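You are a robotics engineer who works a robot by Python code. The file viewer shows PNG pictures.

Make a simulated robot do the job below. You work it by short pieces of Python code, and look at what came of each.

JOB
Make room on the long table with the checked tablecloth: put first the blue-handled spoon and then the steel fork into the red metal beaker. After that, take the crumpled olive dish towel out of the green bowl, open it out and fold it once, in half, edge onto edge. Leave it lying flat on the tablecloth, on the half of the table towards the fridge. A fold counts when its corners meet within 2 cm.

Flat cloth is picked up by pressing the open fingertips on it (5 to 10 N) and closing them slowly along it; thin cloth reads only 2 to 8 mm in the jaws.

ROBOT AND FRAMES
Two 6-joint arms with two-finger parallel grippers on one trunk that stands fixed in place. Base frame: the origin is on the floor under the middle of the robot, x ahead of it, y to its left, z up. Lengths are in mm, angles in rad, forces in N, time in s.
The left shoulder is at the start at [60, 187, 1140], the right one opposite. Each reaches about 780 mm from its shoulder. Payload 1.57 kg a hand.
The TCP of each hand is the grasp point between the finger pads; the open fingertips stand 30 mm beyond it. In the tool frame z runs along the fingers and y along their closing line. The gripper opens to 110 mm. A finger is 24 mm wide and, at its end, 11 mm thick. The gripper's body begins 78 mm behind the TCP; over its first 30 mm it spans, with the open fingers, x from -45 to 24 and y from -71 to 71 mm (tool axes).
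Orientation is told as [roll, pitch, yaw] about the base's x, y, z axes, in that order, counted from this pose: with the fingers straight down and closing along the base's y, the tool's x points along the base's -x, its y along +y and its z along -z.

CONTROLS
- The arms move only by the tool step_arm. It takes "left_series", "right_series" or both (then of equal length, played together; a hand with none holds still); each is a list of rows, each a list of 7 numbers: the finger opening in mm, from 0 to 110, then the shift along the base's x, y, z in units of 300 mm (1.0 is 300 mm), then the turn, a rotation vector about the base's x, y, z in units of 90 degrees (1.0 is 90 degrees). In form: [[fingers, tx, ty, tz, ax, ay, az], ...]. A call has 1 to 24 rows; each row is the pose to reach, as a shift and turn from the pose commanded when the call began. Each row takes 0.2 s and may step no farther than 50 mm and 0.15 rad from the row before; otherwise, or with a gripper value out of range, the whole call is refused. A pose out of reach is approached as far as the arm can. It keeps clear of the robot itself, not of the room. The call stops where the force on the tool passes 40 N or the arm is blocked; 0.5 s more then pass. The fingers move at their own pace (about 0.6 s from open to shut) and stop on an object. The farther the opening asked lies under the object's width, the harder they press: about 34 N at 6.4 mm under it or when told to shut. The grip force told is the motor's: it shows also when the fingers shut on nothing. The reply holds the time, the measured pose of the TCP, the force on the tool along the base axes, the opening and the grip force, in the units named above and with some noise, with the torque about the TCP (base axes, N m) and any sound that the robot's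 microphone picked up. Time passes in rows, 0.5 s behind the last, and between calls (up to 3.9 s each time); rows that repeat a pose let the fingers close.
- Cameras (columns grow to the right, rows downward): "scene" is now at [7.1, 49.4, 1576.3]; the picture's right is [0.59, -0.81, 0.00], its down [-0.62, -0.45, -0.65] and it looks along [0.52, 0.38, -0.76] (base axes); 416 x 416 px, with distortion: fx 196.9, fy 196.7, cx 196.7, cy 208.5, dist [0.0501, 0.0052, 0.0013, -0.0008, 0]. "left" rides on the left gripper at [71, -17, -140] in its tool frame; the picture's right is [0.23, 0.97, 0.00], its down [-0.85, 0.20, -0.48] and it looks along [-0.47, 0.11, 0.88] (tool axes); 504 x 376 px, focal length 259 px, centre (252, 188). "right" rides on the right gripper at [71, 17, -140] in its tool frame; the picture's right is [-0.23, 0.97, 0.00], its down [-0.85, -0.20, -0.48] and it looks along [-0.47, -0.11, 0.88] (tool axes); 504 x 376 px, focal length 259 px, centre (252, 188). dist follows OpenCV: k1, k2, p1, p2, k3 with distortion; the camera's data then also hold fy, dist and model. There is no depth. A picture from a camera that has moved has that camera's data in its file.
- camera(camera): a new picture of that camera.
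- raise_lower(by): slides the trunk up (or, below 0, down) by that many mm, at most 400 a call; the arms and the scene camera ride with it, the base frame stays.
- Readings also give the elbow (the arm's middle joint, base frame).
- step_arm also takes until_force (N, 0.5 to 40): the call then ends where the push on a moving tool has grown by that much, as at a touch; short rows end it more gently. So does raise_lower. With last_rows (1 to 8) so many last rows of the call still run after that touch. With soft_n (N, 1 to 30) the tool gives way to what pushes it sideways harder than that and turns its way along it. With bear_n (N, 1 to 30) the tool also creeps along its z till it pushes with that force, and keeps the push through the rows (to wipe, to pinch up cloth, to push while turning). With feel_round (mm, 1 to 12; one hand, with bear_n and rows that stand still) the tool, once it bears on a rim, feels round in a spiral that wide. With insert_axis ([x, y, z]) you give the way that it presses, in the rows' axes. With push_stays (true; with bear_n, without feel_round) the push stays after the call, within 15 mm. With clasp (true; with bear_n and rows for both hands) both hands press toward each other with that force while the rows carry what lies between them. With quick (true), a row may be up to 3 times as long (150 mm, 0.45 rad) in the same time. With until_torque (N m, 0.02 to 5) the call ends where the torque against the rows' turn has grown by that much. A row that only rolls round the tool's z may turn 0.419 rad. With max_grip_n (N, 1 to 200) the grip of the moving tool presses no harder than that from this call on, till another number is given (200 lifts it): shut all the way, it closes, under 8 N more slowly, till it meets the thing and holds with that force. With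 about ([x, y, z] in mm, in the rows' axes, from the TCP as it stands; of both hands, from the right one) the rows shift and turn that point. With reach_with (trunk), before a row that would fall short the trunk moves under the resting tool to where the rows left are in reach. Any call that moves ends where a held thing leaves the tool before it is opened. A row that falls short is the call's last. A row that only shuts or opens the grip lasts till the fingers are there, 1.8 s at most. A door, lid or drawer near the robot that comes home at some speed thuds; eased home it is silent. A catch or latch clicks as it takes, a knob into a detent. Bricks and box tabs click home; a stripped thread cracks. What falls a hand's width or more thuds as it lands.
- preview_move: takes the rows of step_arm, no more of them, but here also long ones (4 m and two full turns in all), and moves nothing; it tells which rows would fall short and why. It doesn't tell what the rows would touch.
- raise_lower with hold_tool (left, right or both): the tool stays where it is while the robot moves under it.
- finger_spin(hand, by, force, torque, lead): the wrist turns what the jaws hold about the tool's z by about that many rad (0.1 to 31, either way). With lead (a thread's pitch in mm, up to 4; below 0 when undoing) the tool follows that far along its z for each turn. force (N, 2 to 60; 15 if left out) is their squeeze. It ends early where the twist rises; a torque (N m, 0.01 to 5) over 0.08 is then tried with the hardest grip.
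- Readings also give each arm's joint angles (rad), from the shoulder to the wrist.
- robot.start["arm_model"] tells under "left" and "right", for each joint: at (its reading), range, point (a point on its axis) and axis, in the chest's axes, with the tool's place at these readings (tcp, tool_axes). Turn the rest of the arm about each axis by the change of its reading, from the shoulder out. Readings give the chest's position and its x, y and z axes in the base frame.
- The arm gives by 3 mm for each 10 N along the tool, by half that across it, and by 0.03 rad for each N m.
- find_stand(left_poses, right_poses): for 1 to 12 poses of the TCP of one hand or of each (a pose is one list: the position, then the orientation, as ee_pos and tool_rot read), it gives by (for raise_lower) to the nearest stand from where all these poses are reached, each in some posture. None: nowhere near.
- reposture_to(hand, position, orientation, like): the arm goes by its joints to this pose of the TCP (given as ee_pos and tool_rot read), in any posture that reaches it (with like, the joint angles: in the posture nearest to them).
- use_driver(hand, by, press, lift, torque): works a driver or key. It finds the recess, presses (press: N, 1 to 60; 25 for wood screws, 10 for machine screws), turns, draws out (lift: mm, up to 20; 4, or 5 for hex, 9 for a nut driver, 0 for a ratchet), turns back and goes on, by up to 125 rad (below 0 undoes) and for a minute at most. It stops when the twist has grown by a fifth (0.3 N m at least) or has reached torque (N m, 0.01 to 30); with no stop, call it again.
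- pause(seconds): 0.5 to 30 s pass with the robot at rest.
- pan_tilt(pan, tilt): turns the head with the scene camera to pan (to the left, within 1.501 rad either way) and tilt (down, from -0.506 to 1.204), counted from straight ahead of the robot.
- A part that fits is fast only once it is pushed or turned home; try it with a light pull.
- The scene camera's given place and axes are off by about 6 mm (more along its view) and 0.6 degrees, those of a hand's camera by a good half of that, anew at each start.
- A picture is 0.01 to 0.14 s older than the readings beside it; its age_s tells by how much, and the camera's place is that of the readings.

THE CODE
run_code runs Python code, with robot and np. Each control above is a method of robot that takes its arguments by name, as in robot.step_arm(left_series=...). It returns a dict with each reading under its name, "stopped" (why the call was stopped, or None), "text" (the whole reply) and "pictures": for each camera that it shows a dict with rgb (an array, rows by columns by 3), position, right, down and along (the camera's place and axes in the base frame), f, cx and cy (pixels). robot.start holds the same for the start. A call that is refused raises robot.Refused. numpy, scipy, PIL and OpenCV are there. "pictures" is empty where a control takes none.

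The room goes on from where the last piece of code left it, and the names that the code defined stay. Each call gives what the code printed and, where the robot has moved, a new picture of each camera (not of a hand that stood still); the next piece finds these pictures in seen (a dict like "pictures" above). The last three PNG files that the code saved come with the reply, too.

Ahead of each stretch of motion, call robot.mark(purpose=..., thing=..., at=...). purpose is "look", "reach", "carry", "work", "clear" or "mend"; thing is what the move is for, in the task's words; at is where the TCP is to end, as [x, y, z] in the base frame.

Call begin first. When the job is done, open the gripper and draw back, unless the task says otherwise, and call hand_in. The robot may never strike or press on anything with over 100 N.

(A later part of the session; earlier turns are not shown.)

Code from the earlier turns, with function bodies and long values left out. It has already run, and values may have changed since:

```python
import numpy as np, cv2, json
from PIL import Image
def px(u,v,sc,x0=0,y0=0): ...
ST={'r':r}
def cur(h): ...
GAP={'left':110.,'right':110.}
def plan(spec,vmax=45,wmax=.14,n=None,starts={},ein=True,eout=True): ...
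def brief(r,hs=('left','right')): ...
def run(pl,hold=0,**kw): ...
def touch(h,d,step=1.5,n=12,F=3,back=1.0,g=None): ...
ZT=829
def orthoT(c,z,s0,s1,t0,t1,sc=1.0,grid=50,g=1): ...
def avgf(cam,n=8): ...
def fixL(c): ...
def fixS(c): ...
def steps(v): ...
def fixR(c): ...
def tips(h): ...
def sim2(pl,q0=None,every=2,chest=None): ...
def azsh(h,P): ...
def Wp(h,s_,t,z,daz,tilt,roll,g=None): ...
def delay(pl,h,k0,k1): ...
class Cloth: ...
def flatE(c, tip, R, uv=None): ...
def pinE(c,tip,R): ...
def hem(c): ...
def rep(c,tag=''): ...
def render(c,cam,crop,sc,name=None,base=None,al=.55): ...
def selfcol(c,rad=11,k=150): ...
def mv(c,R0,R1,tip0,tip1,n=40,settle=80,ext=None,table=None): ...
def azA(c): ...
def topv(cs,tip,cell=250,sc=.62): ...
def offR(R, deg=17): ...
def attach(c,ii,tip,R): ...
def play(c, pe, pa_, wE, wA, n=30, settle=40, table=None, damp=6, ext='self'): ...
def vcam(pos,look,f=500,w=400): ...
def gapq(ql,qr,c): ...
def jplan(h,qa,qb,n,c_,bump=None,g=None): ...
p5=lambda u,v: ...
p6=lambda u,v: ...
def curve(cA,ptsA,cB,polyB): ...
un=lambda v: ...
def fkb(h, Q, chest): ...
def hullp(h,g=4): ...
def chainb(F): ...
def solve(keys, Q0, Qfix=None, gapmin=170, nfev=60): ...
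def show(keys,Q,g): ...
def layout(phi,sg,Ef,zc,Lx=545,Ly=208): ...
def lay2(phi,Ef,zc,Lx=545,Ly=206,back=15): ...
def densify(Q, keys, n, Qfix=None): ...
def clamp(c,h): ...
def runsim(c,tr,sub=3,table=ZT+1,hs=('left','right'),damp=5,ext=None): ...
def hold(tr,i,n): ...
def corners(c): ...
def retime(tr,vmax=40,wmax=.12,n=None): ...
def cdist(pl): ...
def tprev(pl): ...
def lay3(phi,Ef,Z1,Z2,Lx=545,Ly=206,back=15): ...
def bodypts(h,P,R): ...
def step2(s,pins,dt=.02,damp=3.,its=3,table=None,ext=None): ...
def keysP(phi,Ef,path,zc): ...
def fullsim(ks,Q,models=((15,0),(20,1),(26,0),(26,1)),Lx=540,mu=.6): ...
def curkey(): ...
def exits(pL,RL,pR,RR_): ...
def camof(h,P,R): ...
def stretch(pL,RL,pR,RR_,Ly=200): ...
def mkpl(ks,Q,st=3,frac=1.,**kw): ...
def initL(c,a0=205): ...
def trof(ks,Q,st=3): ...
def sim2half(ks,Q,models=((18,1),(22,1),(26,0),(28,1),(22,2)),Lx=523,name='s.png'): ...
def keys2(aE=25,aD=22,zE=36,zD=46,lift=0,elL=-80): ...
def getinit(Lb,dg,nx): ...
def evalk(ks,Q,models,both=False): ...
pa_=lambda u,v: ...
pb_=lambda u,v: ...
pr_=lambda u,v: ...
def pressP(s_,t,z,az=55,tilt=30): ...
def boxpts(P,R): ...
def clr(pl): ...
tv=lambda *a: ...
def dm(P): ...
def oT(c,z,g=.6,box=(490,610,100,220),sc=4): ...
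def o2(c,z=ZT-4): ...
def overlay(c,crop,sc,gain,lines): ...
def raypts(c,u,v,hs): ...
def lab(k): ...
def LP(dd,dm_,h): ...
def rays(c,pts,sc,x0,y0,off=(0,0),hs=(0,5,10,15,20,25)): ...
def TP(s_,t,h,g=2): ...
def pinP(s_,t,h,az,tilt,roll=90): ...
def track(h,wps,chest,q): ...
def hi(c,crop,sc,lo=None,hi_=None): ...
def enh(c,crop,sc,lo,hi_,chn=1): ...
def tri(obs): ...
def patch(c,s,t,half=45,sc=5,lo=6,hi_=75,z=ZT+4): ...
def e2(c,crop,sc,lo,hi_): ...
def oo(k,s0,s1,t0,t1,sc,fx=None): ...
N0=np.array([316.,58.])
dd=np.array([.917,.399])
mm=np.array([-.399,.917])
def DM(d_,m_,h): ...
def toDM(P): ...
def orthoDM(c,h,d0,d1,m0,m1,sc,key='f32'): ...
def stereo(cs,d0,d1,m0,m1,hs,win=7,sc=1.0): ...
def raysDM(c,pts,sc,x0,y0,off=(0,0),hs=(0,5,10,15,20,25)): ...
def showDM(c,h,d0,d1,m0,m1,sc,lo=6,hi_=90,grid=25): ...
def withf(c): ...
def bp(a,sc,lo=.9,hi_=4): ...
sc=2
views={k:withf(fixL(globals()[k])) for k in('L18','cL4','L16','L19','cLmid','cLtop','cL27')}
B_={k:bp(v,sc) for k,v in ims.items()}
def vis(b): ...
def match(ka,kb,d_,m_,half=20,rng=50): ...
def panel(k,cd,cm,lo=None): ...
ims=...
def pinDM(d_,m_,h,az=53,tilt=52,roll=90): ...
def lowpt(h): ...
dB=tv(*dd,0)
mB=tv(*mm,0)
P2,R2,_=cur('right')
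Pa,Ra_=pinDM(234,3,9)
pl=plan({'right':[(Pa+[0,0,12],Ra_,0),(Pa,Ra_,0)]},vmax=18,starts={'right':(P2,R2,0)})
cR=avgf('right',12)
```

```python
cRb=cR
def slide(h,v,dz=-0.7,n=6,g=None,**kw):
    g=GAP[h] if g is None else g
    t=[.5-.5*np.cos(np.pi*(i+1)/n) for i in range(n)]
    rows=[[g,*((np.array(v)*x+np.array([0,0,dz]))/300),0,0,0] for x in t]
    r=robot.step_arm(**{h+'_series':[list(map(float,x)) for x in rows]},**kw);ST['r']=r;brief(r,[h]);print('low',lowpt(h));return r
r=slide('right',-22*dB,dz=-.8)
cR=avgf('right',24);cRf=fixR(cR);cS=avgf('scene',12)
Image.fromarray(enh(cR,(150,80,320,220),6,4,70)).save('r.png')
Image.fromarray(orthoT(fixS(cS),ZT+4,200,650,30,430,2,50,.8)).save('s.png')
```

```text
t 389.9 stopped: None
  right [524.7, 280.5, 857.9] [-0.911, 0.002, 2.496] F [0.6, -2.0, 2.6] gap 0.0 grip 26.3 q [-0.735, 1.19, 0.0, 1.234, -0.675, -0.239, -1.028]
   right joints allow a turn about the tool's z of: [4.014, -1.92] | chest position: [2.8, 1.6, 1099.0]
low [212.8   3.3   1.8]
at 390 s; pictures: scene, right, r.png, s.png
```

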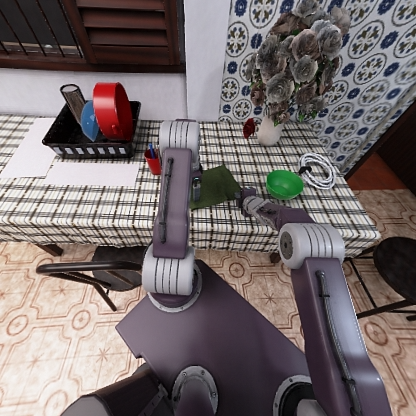

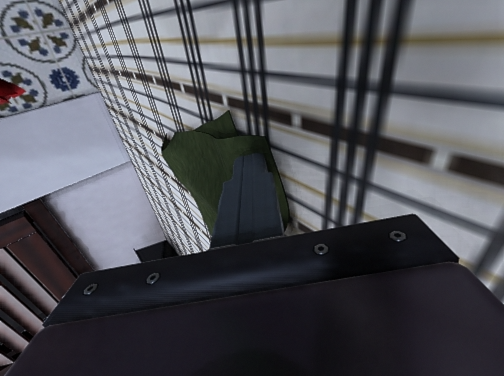

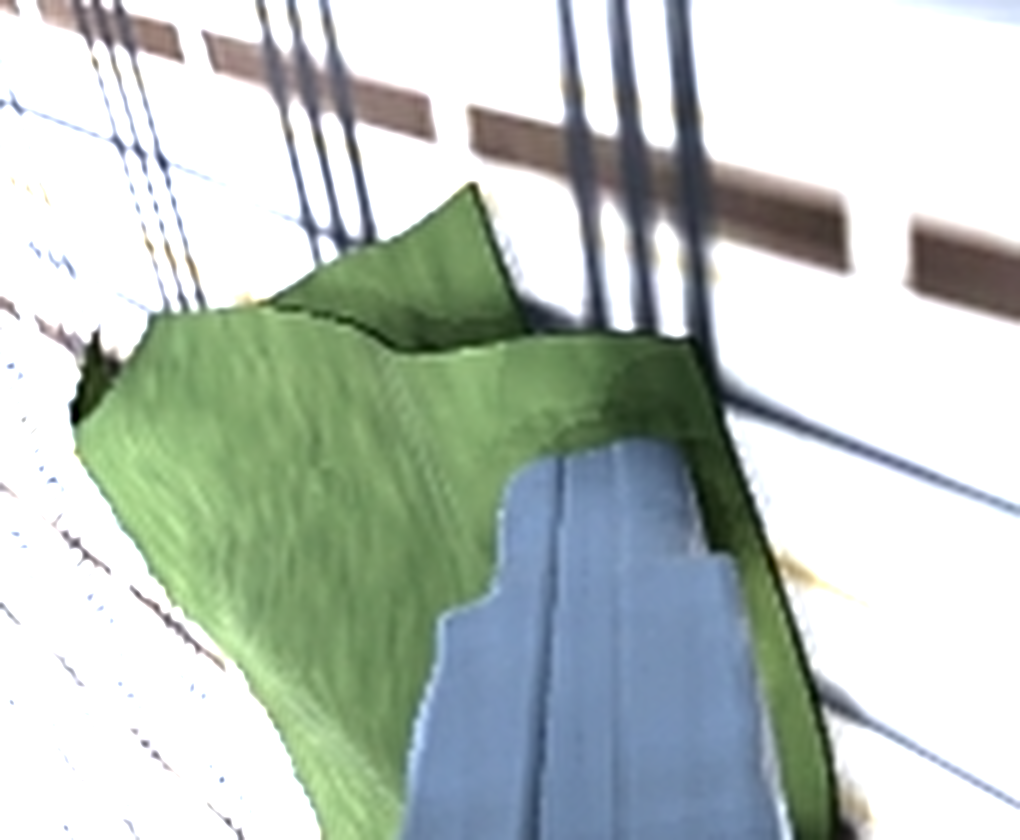

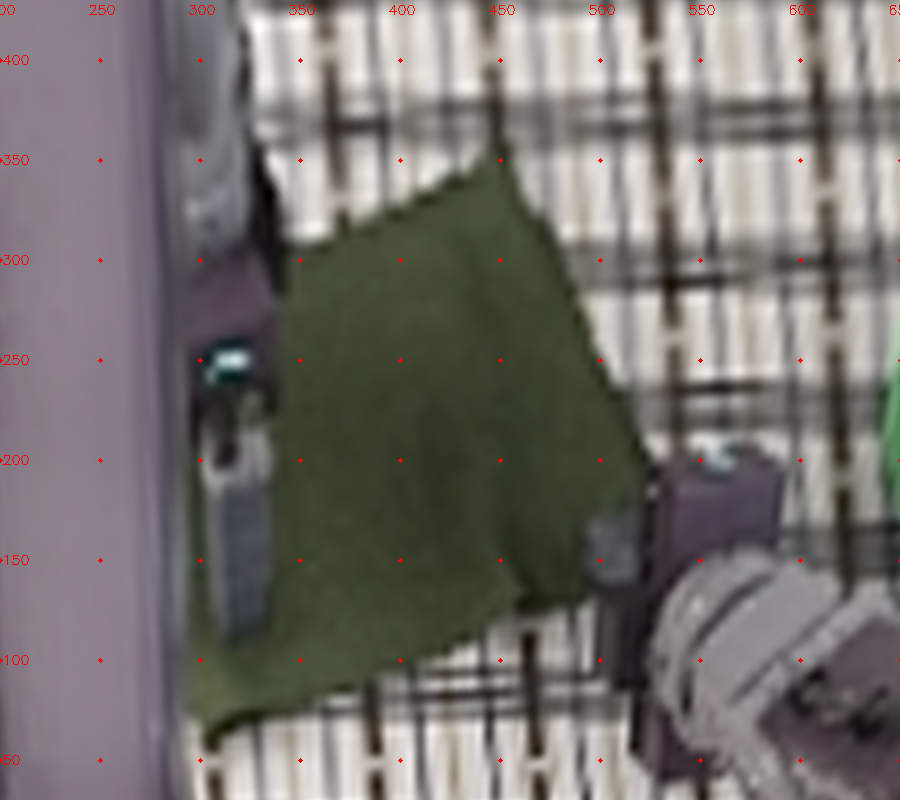

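```python
raysDM(cRf,dict(A=(474,183),An=(530,333),Af1=(380,243),Af2=(270,300),E=(692,338),u1=(400,352),u2=(260,307),b1=(152,315),Drim=(75,430),C=(95,330)),6,150,80,off=(3,-2))
Image.fromarray(showDM(cRf,0,180,300,-30,140,6,lo=4,hi_=70)).save('r.png')
Image.fromarray(enh(cR,(190,100,260,150),14,4,50)).save('r2.png')
# stereo of the bared corner between this and the previous right views
p,res=tri([(cRf,*px(474,183,6,150,80)),(fixR(cRb),*px(328,307,5,170,70))]);print(toDM(p),res)
```

```text
A [(258, 34), (258, 26), (258, 17), (258, 8), (258, 0), (258, -9)]
An [(237, 34), (238, 26), (240, 17), (241, 8), (242, 0), (243, -9)]
Af1 [(254, 67), (255, 56), (255, 46), (255, 36), (255, 26), (256, 16)]
Af2 [(251, 115), (251, 103), (252, 90), (252, 78), (253, 65), (253, 53)]
E [(234, -1), (235, -8), (236, -15), (237, -22), (239, -29), (240, -36)]
u1 [(238, 74), (239, 63), (240, 53), (241, 42), (242, 32), (243, 21)]
u2 [(250, 121), (251, 108), (251, 95), (252, 83), (252, 70), (252, 57)]
b1 [(255, 179), (255, 163), (255, 148), (255, 132), (256, 117), (256, 102)]
Drim [(233, 278), (234, 258), (236, 238), (237, 218), (238, 198), (239, 178)]
C [(255, 222), (256, 204), (256, 187), (256, 169), (256, 152), (256, 134)]
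[255.56520396  69.55287016 -22.19624544] [0.3, 0.3]
at 390 s; pictures: r.png, r2.png
```

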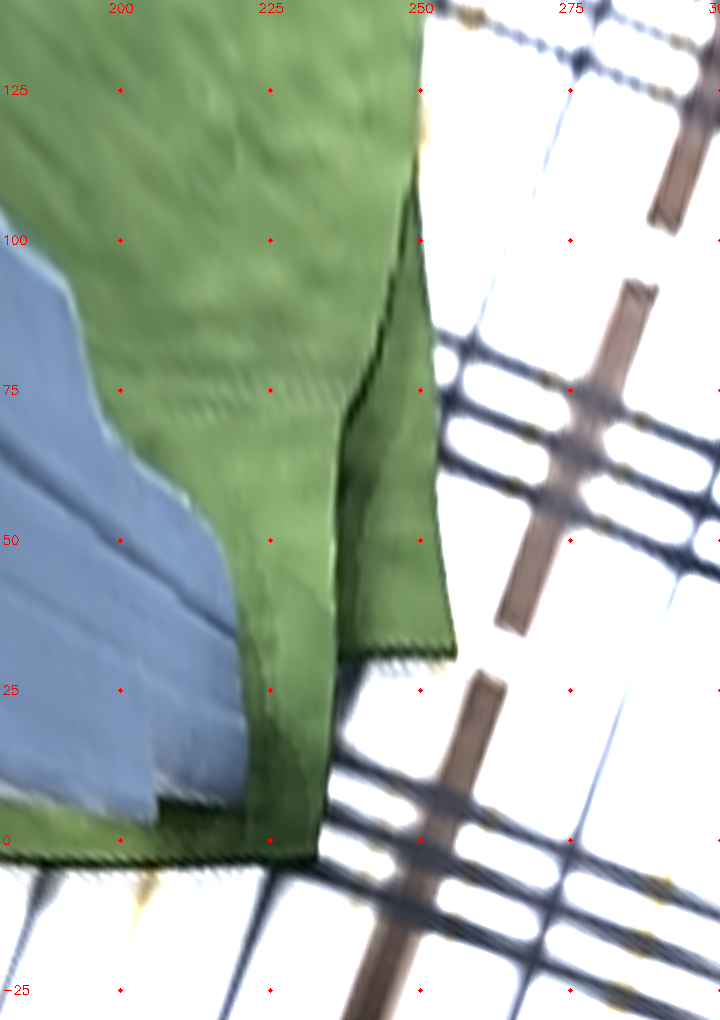

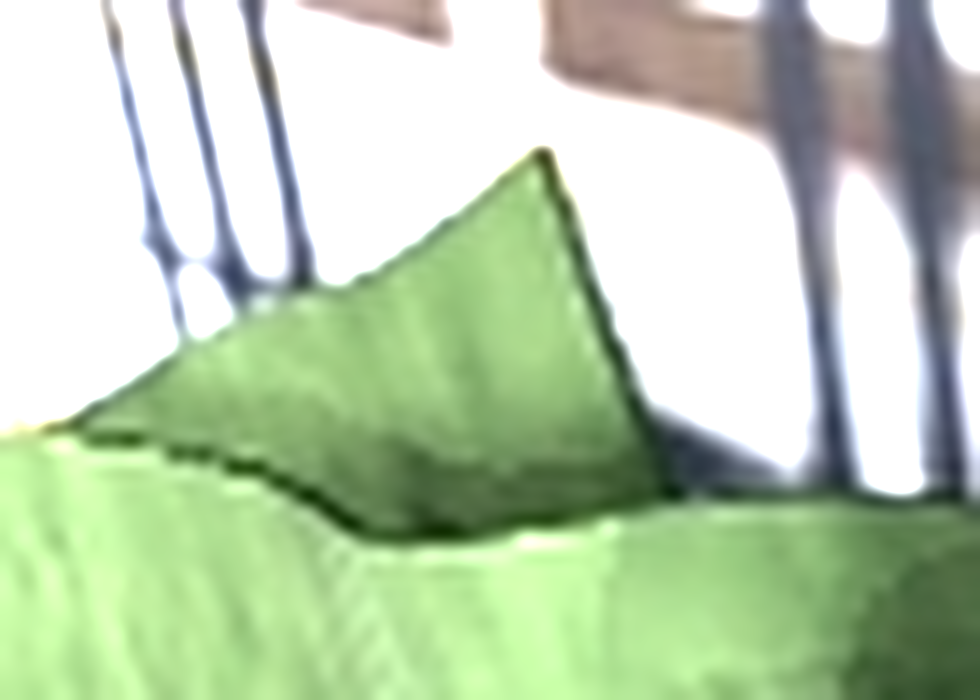

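```python
P2,R2,_=cur('right')
Pa,Ra_=pinDM(252,38,8,az=58)
Pm_,Rm_=pinDM(238,20,24,az=56)
pl=plan({'right':[(P2+[0,0,12],R2,0),(Pm_,Rm_,0),(Pa+[0,0,12],Ra_,0),(Pa,Ra_,0)]},vmax=16,starts={'right':(P2,R2,0)})
print(tprev(pl));sim2(pl,every=5)
robot.mark(purpose='mend',thing='lower near corner of the dish towel',at=(Pa-[0,0,6]-33*mB).tolist())
r=run(pl)
r=touch('right',[0,0,-1],step=1.2,n=12,F=2);print(lowpt('right'))
cR=avgf('right',12);cRc=cR
Image.fromarray(enh(cR,(150,80,330,240),5.5,4,70)).save('r.png')
```

```text
every row is in reach
0 L [302. 167. 835.] [ 0.67  0.89  1.43  0.    0.82 -1.13] 0 | R [508. 153. 840.] [-0.74  1.19  1.23 -0.68 -0.23 -1.02] 0 | sep 207 gap 239
5 L [302. 167. 835.] [ 0.67  0.89  1.43  0.    0.82 -1.13] 0 | R [525. 179. 862.] [-0.68  1.24  1.   -1.62 -0.24 -0.14] 0 | sep 225 gap 249
9 L [302. 167. 835.] [ 0.67  0.89  1.43  0.    0.82 -1.13] 0 | R [530. 200. 846.] [-0.66  1.41  0.68 -2.1  -0.32  0.33] 0 | sep 230 gap 253
t 392.1 stopped: None
  right [575.5, 293.1, 863.7] [-0.9, -0.002, 2.583] F [-0.5, 0.4, 0.3] gap 0.0 grip 26.7 q [-0.653, 1.412, 0.0, 0.684, -2.112, -0.33, 0.339]
   right joints allow a turn about the tool's z of: [2.618, -3.316] | chest position: [3.1, 2.0, 1099.0]
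t 393.7 stopped: stopped in row 5 (right hand): the force on the tool changed by as much as was asked; the commanded pose now lies on the row's line, as far along as the tool got
  right [576.1, 293.4, 859.7] [-0.9, -0.002, 2.583] F [-0.3, 0.0, 1.6] gap 0.0 grip 26.6 q [-0.653, 1.431, 0.0, 0.656, -2.129, -0.335, 0.36]
   right joints allow a turn about the tool's z of: [2.618, -3.316] | chest position: [2.9, 1.9, 1099.0] | stopped in row 5 (right hand): the force on the tool changed by as much as was asked; the commanded pose now lies on the row's line, as far along as the tool got
[251.5  37.7   3.4]
at 394 s; pictures: scene, right, r.png
```

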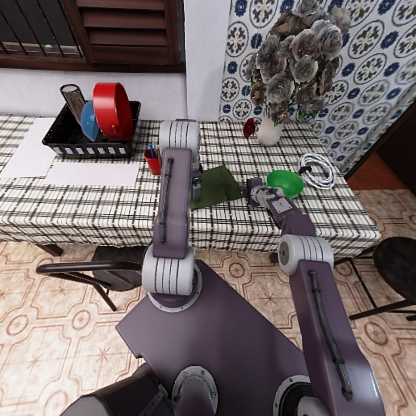

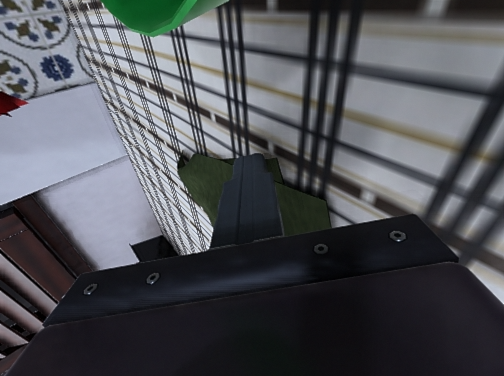

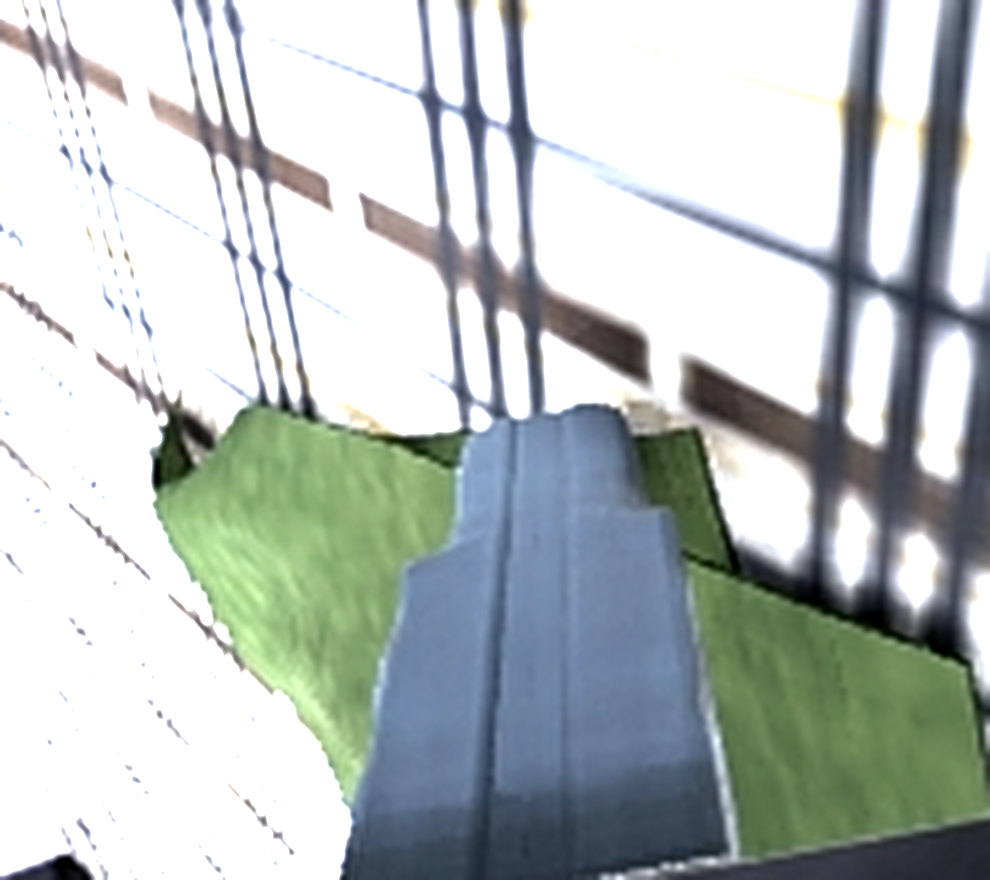

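```python
raysDM(fixR(cRc),dict(A=(700,430),E=(968,662)),5.5,150,80,off=(3,-2),hs=(0,3,6,10))
r=slide('right',-32*mB+2*dB,dz=-1.0,n=8)
cR=avgf('right',24);cRf=fixR(cR);cS=avgf('scene',12)
Image.fromarray(enh(cR,(150,80,330,240),5.5,4,70)).save('r.png')
Image.fromarray(orthoT(fixS(cS),ZT+4,200,650,30,430,2,50,.8)).save('s.png')
```

```text
A [(256, 29), (258, 25), (259, 21), (261, 16)]
E [(230, -8), (233, -11), (235, -13), (238, -17)]
t 395.8 stopped: None
  right [564.1, 265.4, 858.6] [-0.9, -0.002, 2.583] F [-0.4, 0.2, -0.4] gap 0.0 grip 27.3 q [-0.621, 1.278, 0.0, 1.009, -1.541, -0.305, -0.278]
   right joints allow a turn about the tool's z of: [3.316, -2.618] | chest position: [3.0, 1.9, 1099.0]
low [253.2   7.3   2.3]
at 396 s; pictures: scene, right, r.png, s.png
```

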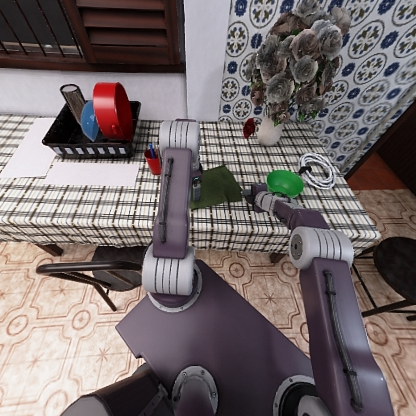

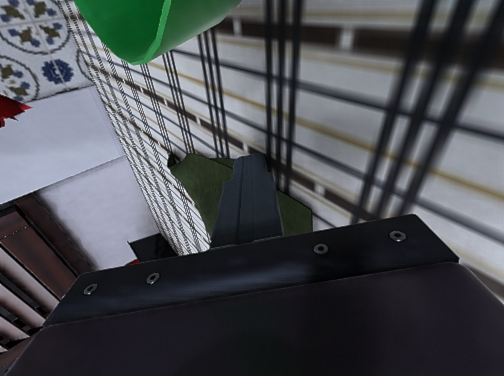

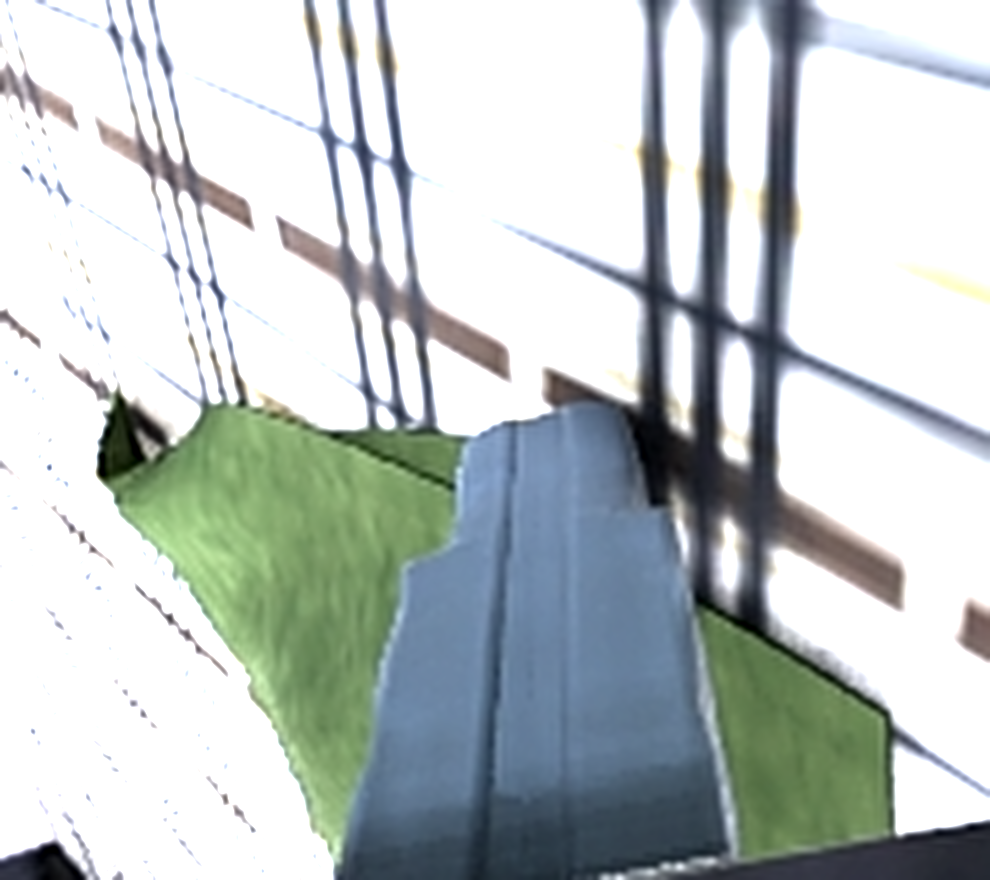

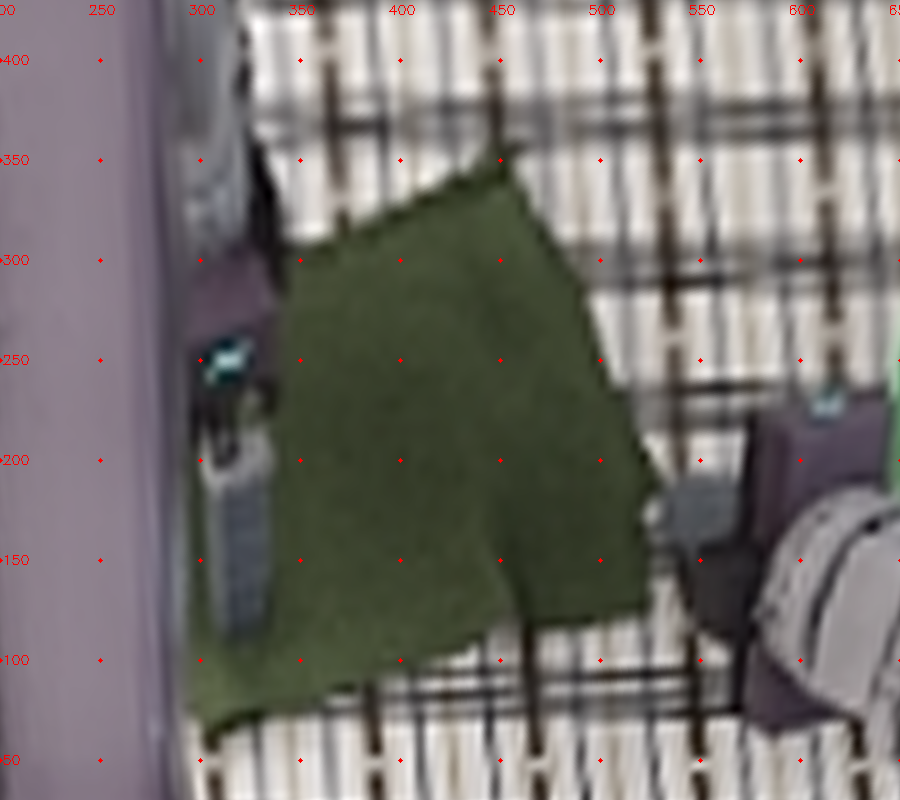

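```python
raysDM(cRf,dict(E=(888,712),u1=(700,600),u2=(450,488),u3=(310,425),l1=(460,437),b1=(210,405),Drim=(118,497),C=(118,397)),5.5,150,80,off=(3,-2),hs=(0,3,6,10,15,20))
Image.fromarray(np.hstack([showDM(fixR(cRc),0,180,300,-40,140,4.5,lo=4,hi_=70),showDM(cRf,0,180,300,-40,140,4.5,lo=4,hi_=70)])).save('r.png')
P,R,_=cur('right')
for x in(-12,12): print(toDM(P+R@[x,-11,30]),toDM(P+R@[x,11,30]))
cSf=fixS(cS);Image.fromarray(showDM(cSf,2,150,320,-60,240,3,lo=10,hi_=170)).save('s.png')
```

```text
E [(221, -24), (224, -27), (226, -30), (230, -35), (234, -40), (238, -45)]
u1 [(231, 8), (233, 4), (236, 0), (239, -6), (243, -13), (246, -20)]
u2 [(242, 68), (244, 62), (246, 57), (249, 49), (252, 39), (255, 30)]
u3 [(250, 115), (252, 108), (254, 101), (256, 92), (259, 80), (262, 68)]
l1 [(252, 59), (254, 53), (255, 48), (258, 40), (261, 31), (263, 22)]
b1 [(252, 164), (254, 155), (255, 147), (258, 136), (261, 122), (263, 107)]
Drim [(218, 266), (221, 254), (224, 243), (227, 228), (231, 209), (236, 190)]
C [(251, 226), (253, 216), (254, 206), (257, 192), (260, 175), (262, 158)]
[242.60208443  22.03301757  19.59231701] [241.23059147   8.42615072   2.35915946]
[266.48764342  19.68628756  19.54431704] [265.11615046   6.07942072   2.31115949]
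at 396 s; pictures: r.png, s.png
```

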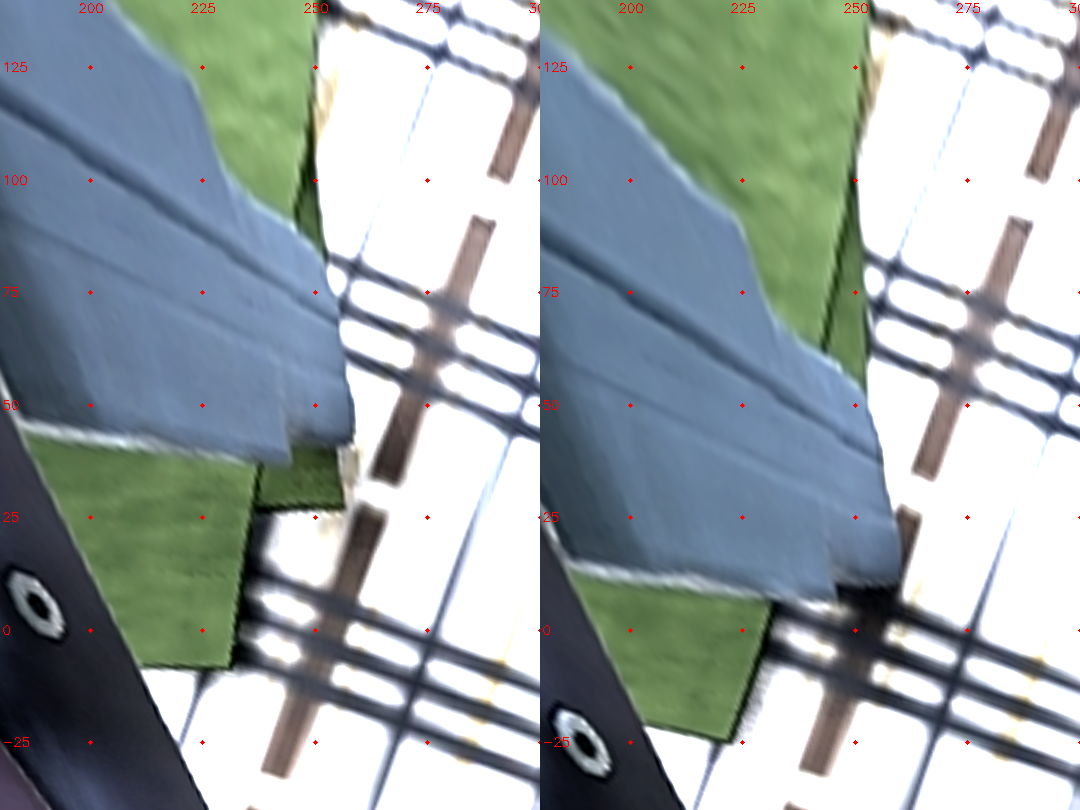

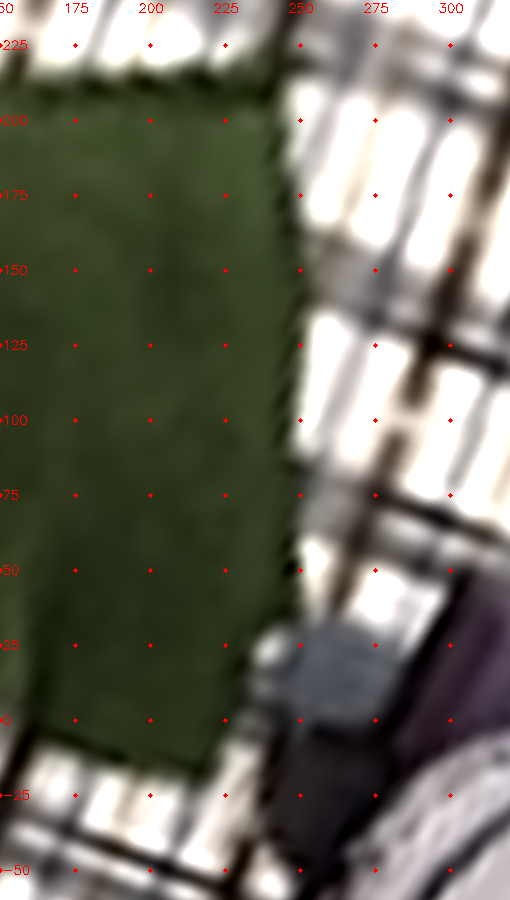

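```python
P2,R2,_=cur('right')
Pa,Ra_=pinDM(259,37,7,az=61)
Pm_,Rm_=pinDM(258,20,18,az=60)
pl=plan({'right':[(P2+[0,0,8],R2,0),(Pm_,Rm_,0),(Pa+[0,0,8],Ra_,0),(Pa,Ra_,0)]},vmax=14,starts={'right':(P2,R2,0)})
print(tprev(pl));sim2(pl,every=5)
robot.mark(purpose='mend',thing='lower near corner of the dish towel',at=(Pa-[0,0,6]-33*mB).tolist())
r=run(pl)
r=touch('right',[0,0,-1],step=1.0,n=12,F=3);print(lowpt('right'))
cR=avgf('right',12);cRd=cR
Image.fromarray(showDM(fixR(cRd),0,180,300,-40,140,5,lo=4,hi_=70)).save('r.png')
```

```text
every row is in reach
0 L [302. 166. 835.] [ 0.67  0.89  1.44  0.    0.82 -1.13] 0 | R [543. 172. 840.] [-0.63  1.29  1.   -1.57 -0.3  -0.25] 0 | sep 241 gap 271
5 L [302. 166. 835.] [ 0.67  0.89  1.44  0.    0.82 -1.13] 0 | R [536. 202. 852.] [-0.63  1.45  0.58 -2.19 -0.42  0.38] 0 | sep 238 gap 262
7 L [302. 166. 835.] [ 0.67  0.89  1.44  0.    0.82 -1.13] 0 | R [536. 202. 845.] [-0.63  1.48  0.55 -2.19 -0.42  0.38] 0 | sep 237 gap 263
t 397.6 stopped: None
  right [583.4, 289.3, 862.9] [-0.91, 0.0, 2.637] F [-1.0, -0.3, -0.8] gap 0.0 grip 26.6 q [-0.62, 1.463, 0.0, 0.578, -2.15, -0.421, 0.335]
   right joints allow a turn about the tool's z of: [2.618, -3.316] | chest position: [3.2, 2.0, 1099.0]
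t 399.9 stopped: stopped in row 9 (right hand): the force on the tool changed by as much as was asked; the commanded pose now lies on the row's line, as far along as the tool got
  right [583.5, 288.4, 858.4] [-0.911, -0.001, 2.636] F [0.1, -0.4, 1.3] gap 0.0 grip 27.0 q [-0.618, 1.489, 0.0, 0.543, -2.161, -0.426, 0.347]
   right joints allow a turn about the tool's z of: [2.618, -3.316] | chest position: [2.9, 1.9, 1099.0] | stopped in row 9 (right hand): the force on the tool changed by as much as was asked; the commanded pose now lies on the row's line, as far along as the tool got
[259.5  36.8   2.3]
at 400 s; pictures: scene, right, r.png
```

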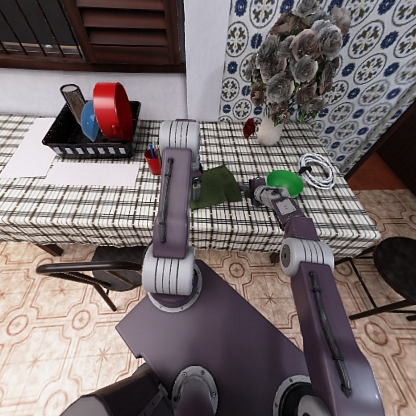

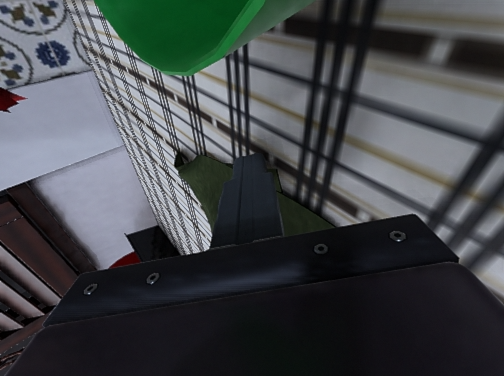

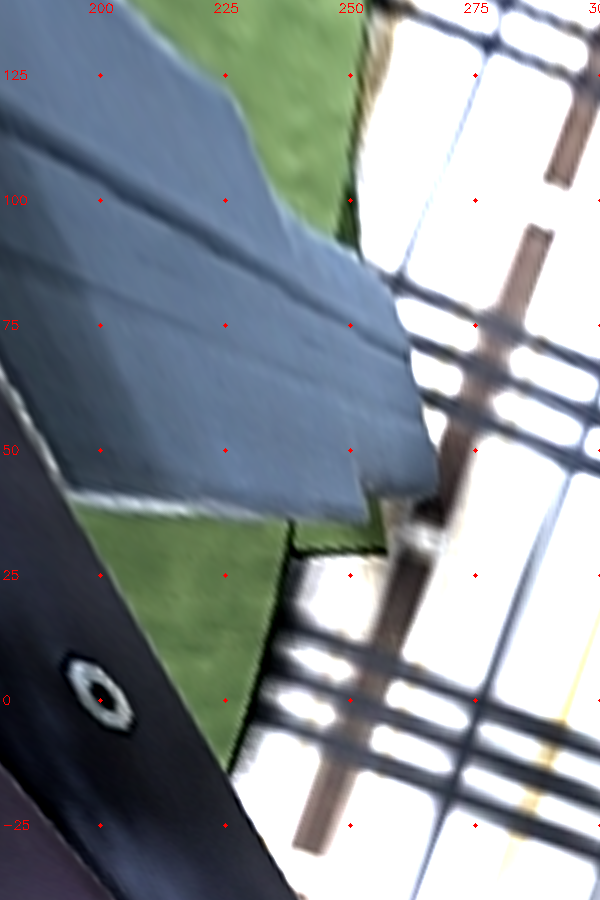

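```python
r=slide('right',-14*mB+1*dB,dz=-1.0,n=4)
cR=avgf('right',12);cRf=fixR(cR)
Image.fromarray(showDM(cRf,0,180,300,-40,140,5,lo=4,hi_=70)).save('r.png')
Image.fromarray(np.hstack([enh(cRd,(160,130,230,200),7,4,60),enh(cR,(160,130,230,200),7,4,60)])).save('r2.png')
```

```text
t 400.9 stopped: None
  right [578.1, 274.6, 856.9] [-0.916, -0.002, 2.636] F [0.0, 1.6, 3.3] gap 0.0 grip 26.8 q [-0.604, 1.395, 0.0, 0.761, -1.88, -0.382, 0.038]
   right joints allow a turn about the tool's z of: [2.967, -2.967] | chest position: [1.8, 1.6, 1099.6]
low [260.8  22.2   0.9]
at 401 s; pictures: scene, right, r.png, r2.png
```

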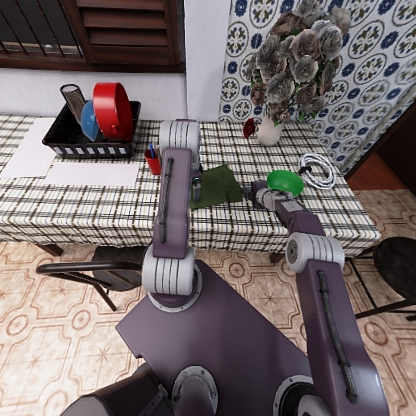

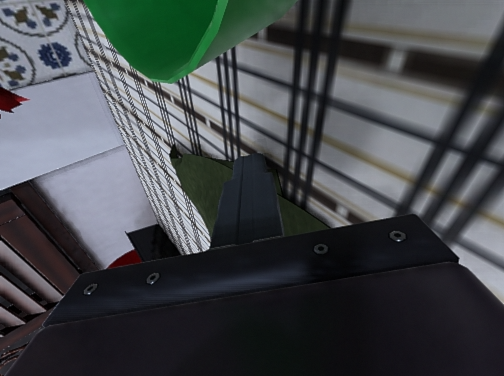

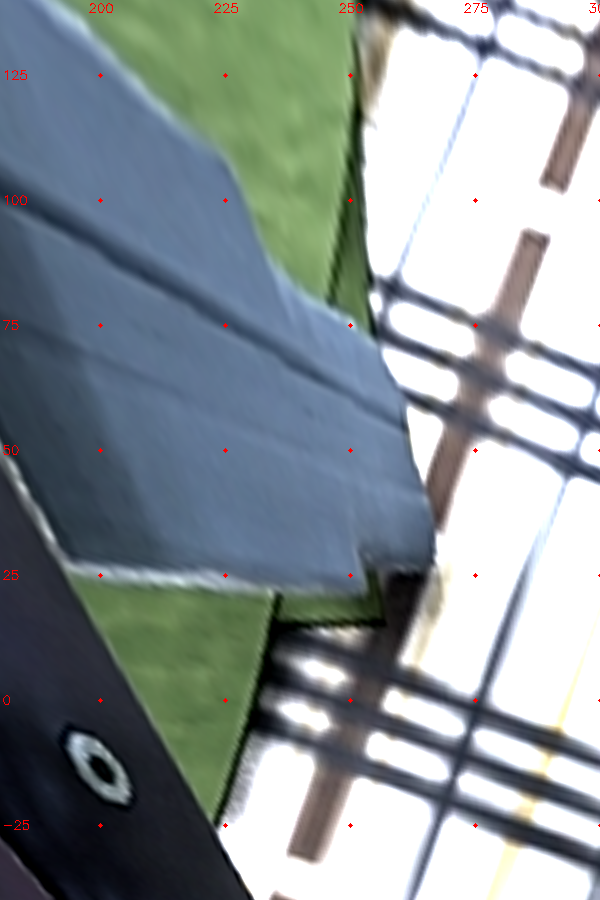

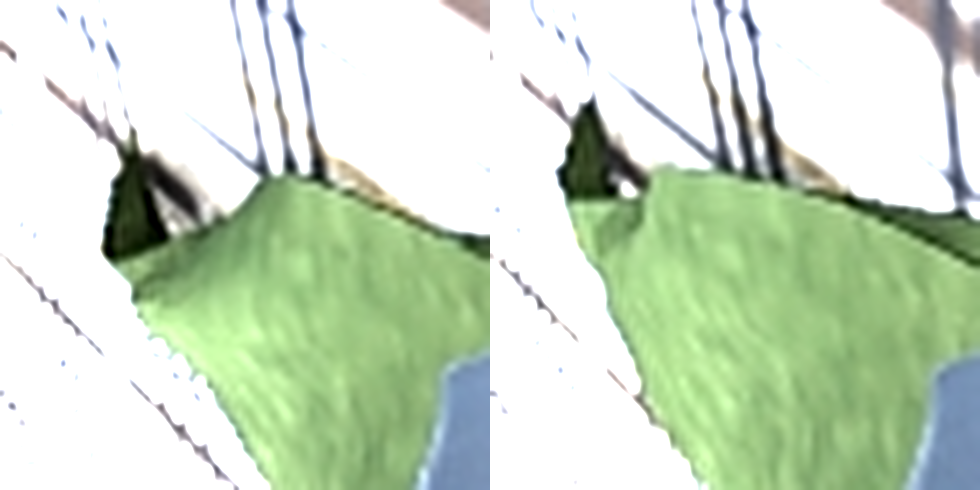

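```python
cR=avgf('right',32);cRf=fixR(cR);cS=avgf('scene',24);cSf=fixS(cS)
raysDM(fixR(cRd),dict(C=(133,145),crest=(103,250),foot=(225,218),b1=(270,178),Drim=(133,298)),7,160,130,off=(3,-2),hs=(0,3,6,10,15,20))
raysDM(cRf,dict(C=(100,100),crest=(70,185),foot=(150,200),b1=(165,168),Drim=(112,262)),7,160,130,off=(3,-2),hs=(0,3,6,10,15,20))
Image.fromarray(enh(cR,(160,135,210,185),18,4,50)).save('r2.png')
Image.fromarray(showDM(cSf,2,0,320,-60,240,3,lo=10,hi_=150)).save('s.png')
```

```text
C [(251, 228), (253, 218), (255, 209), (258, 196), (262, 180), (265, 164)]
crest [(221, 275), (225, 264), (228, 253), (232, 239), (237, 221), (242, 203)]
foot [(240, 194), (243, 186), (245, 177), (249, 166), (253, 152), (257, 137)]
b1 [(251, 167), (253, 159), (255, 152), (258, 141), (262, 128), (266, 115)]
Drim [(211, 268), (215, 257), (218, 247), (222, 232), (228, 215), (233, 197)]
C [(258, 227), (260, 217), (262, 207), (264, 194), (268, 177), (271, 161)]
crest [(235, 271), (237, 260), (240, 249), (243, 234), (248, 215), (252, 196)]
foot [(238, 221), (240, 211), (243, 202), (246, 189), (250, 172), (255, 156)]
b1 [(246, 205), (249, 196), (251, 186), (254, 174), (258, 158), (262, 143)]
Drim [(217, 264), (220, 253), (224, 242), (228, 227), (233, 209), (238, 190)]
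at 401 s; pictures: r2.png, s.png
```

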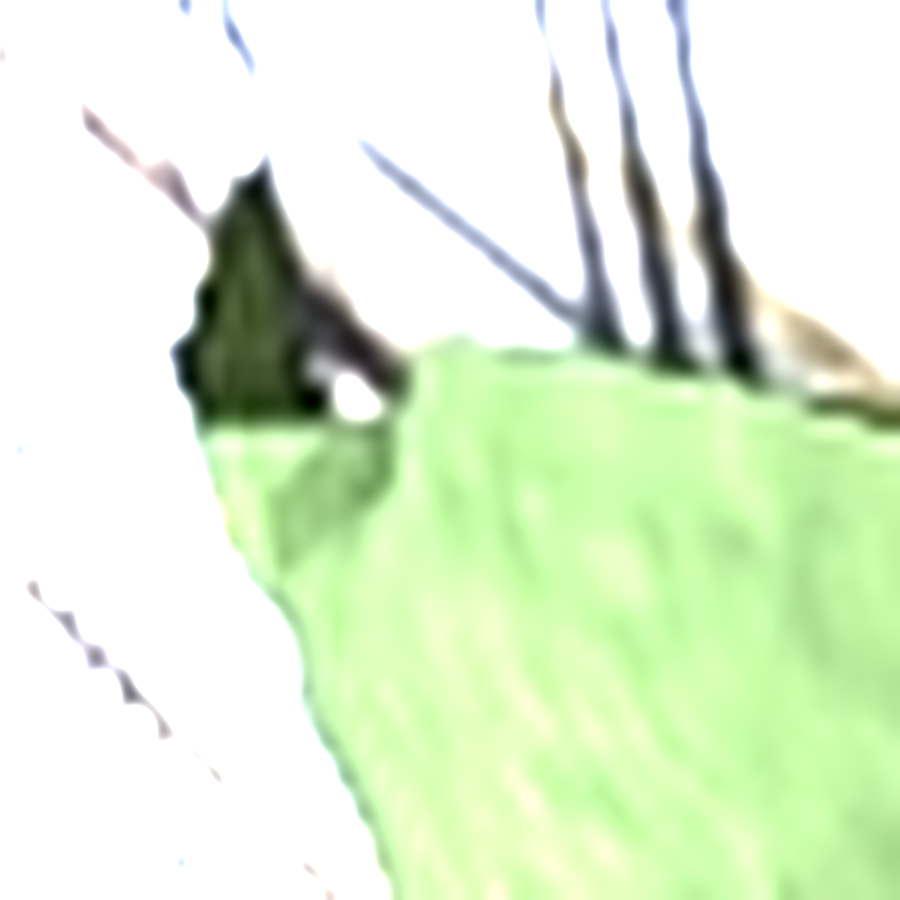

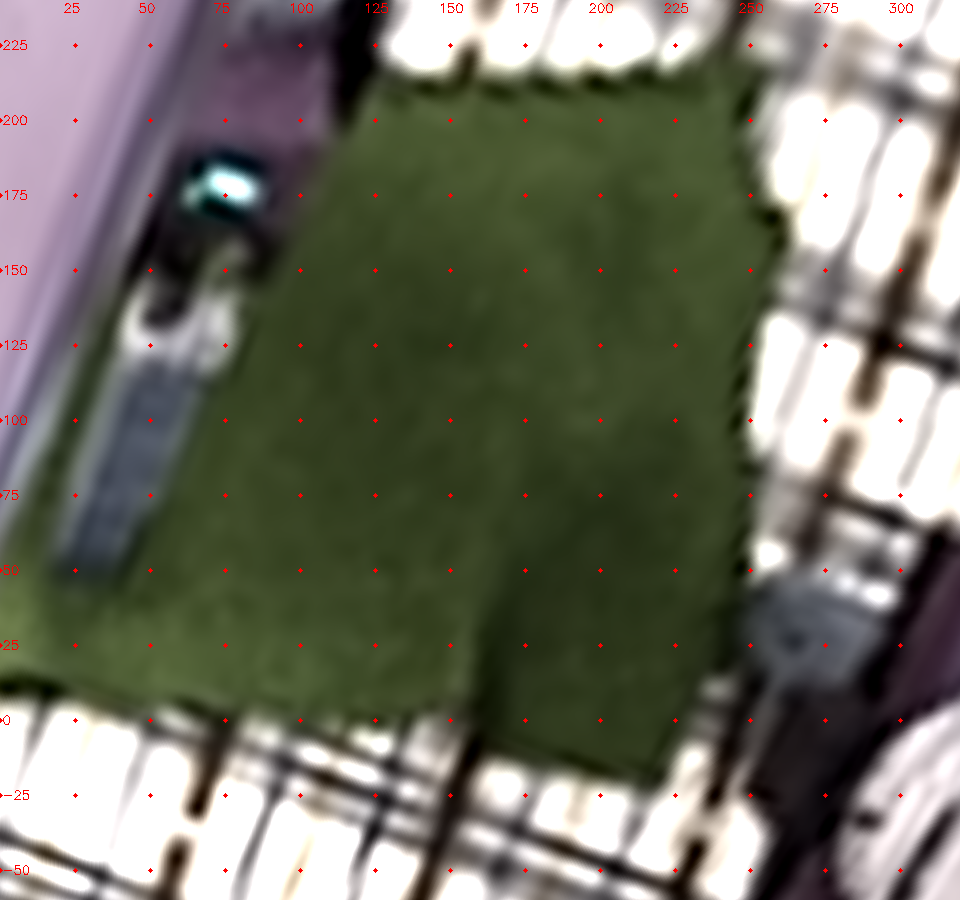

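```python
cRe=cR
r=slide('right',-20*mB+1*dB,dz=0.0,n=6)
cR=avgf('right',32);cRf=fixR(cR);cS=avgf('scene',24);cSf=fixS(cS)
Image.fromarray(showDM(cRf,0,180,300,-50,140,5,lo=4,hi_=70)).save('r.png')
Image.fromarray(enh(cR,(150,130,220,190),14,4,50)).save('r2.png')
Image.fromarray(showDM(cSf,2,0,320,-60,240,3,lo=10,hi_=150)).save('s.png')
```

```text
t 402.4 stopped: None
  right [570.5, 256.5, 857.8] [-0.916, -0.002, 2.636] F [1.7, 2.0, 4.1] gap 0.0 grip 26.5 q [-0.583, 1.304, 0.0, 0.969, -1.595, -0.379, -0.283]
   right joints allow a turn about the tool's z of: [3.316, -2.793] | chest position: [1.9, 1.5, 1099.6]
low [262.    2.6   1.8]
at 403 s; pictures: scene, right, r.png, r2.png, s.png
```

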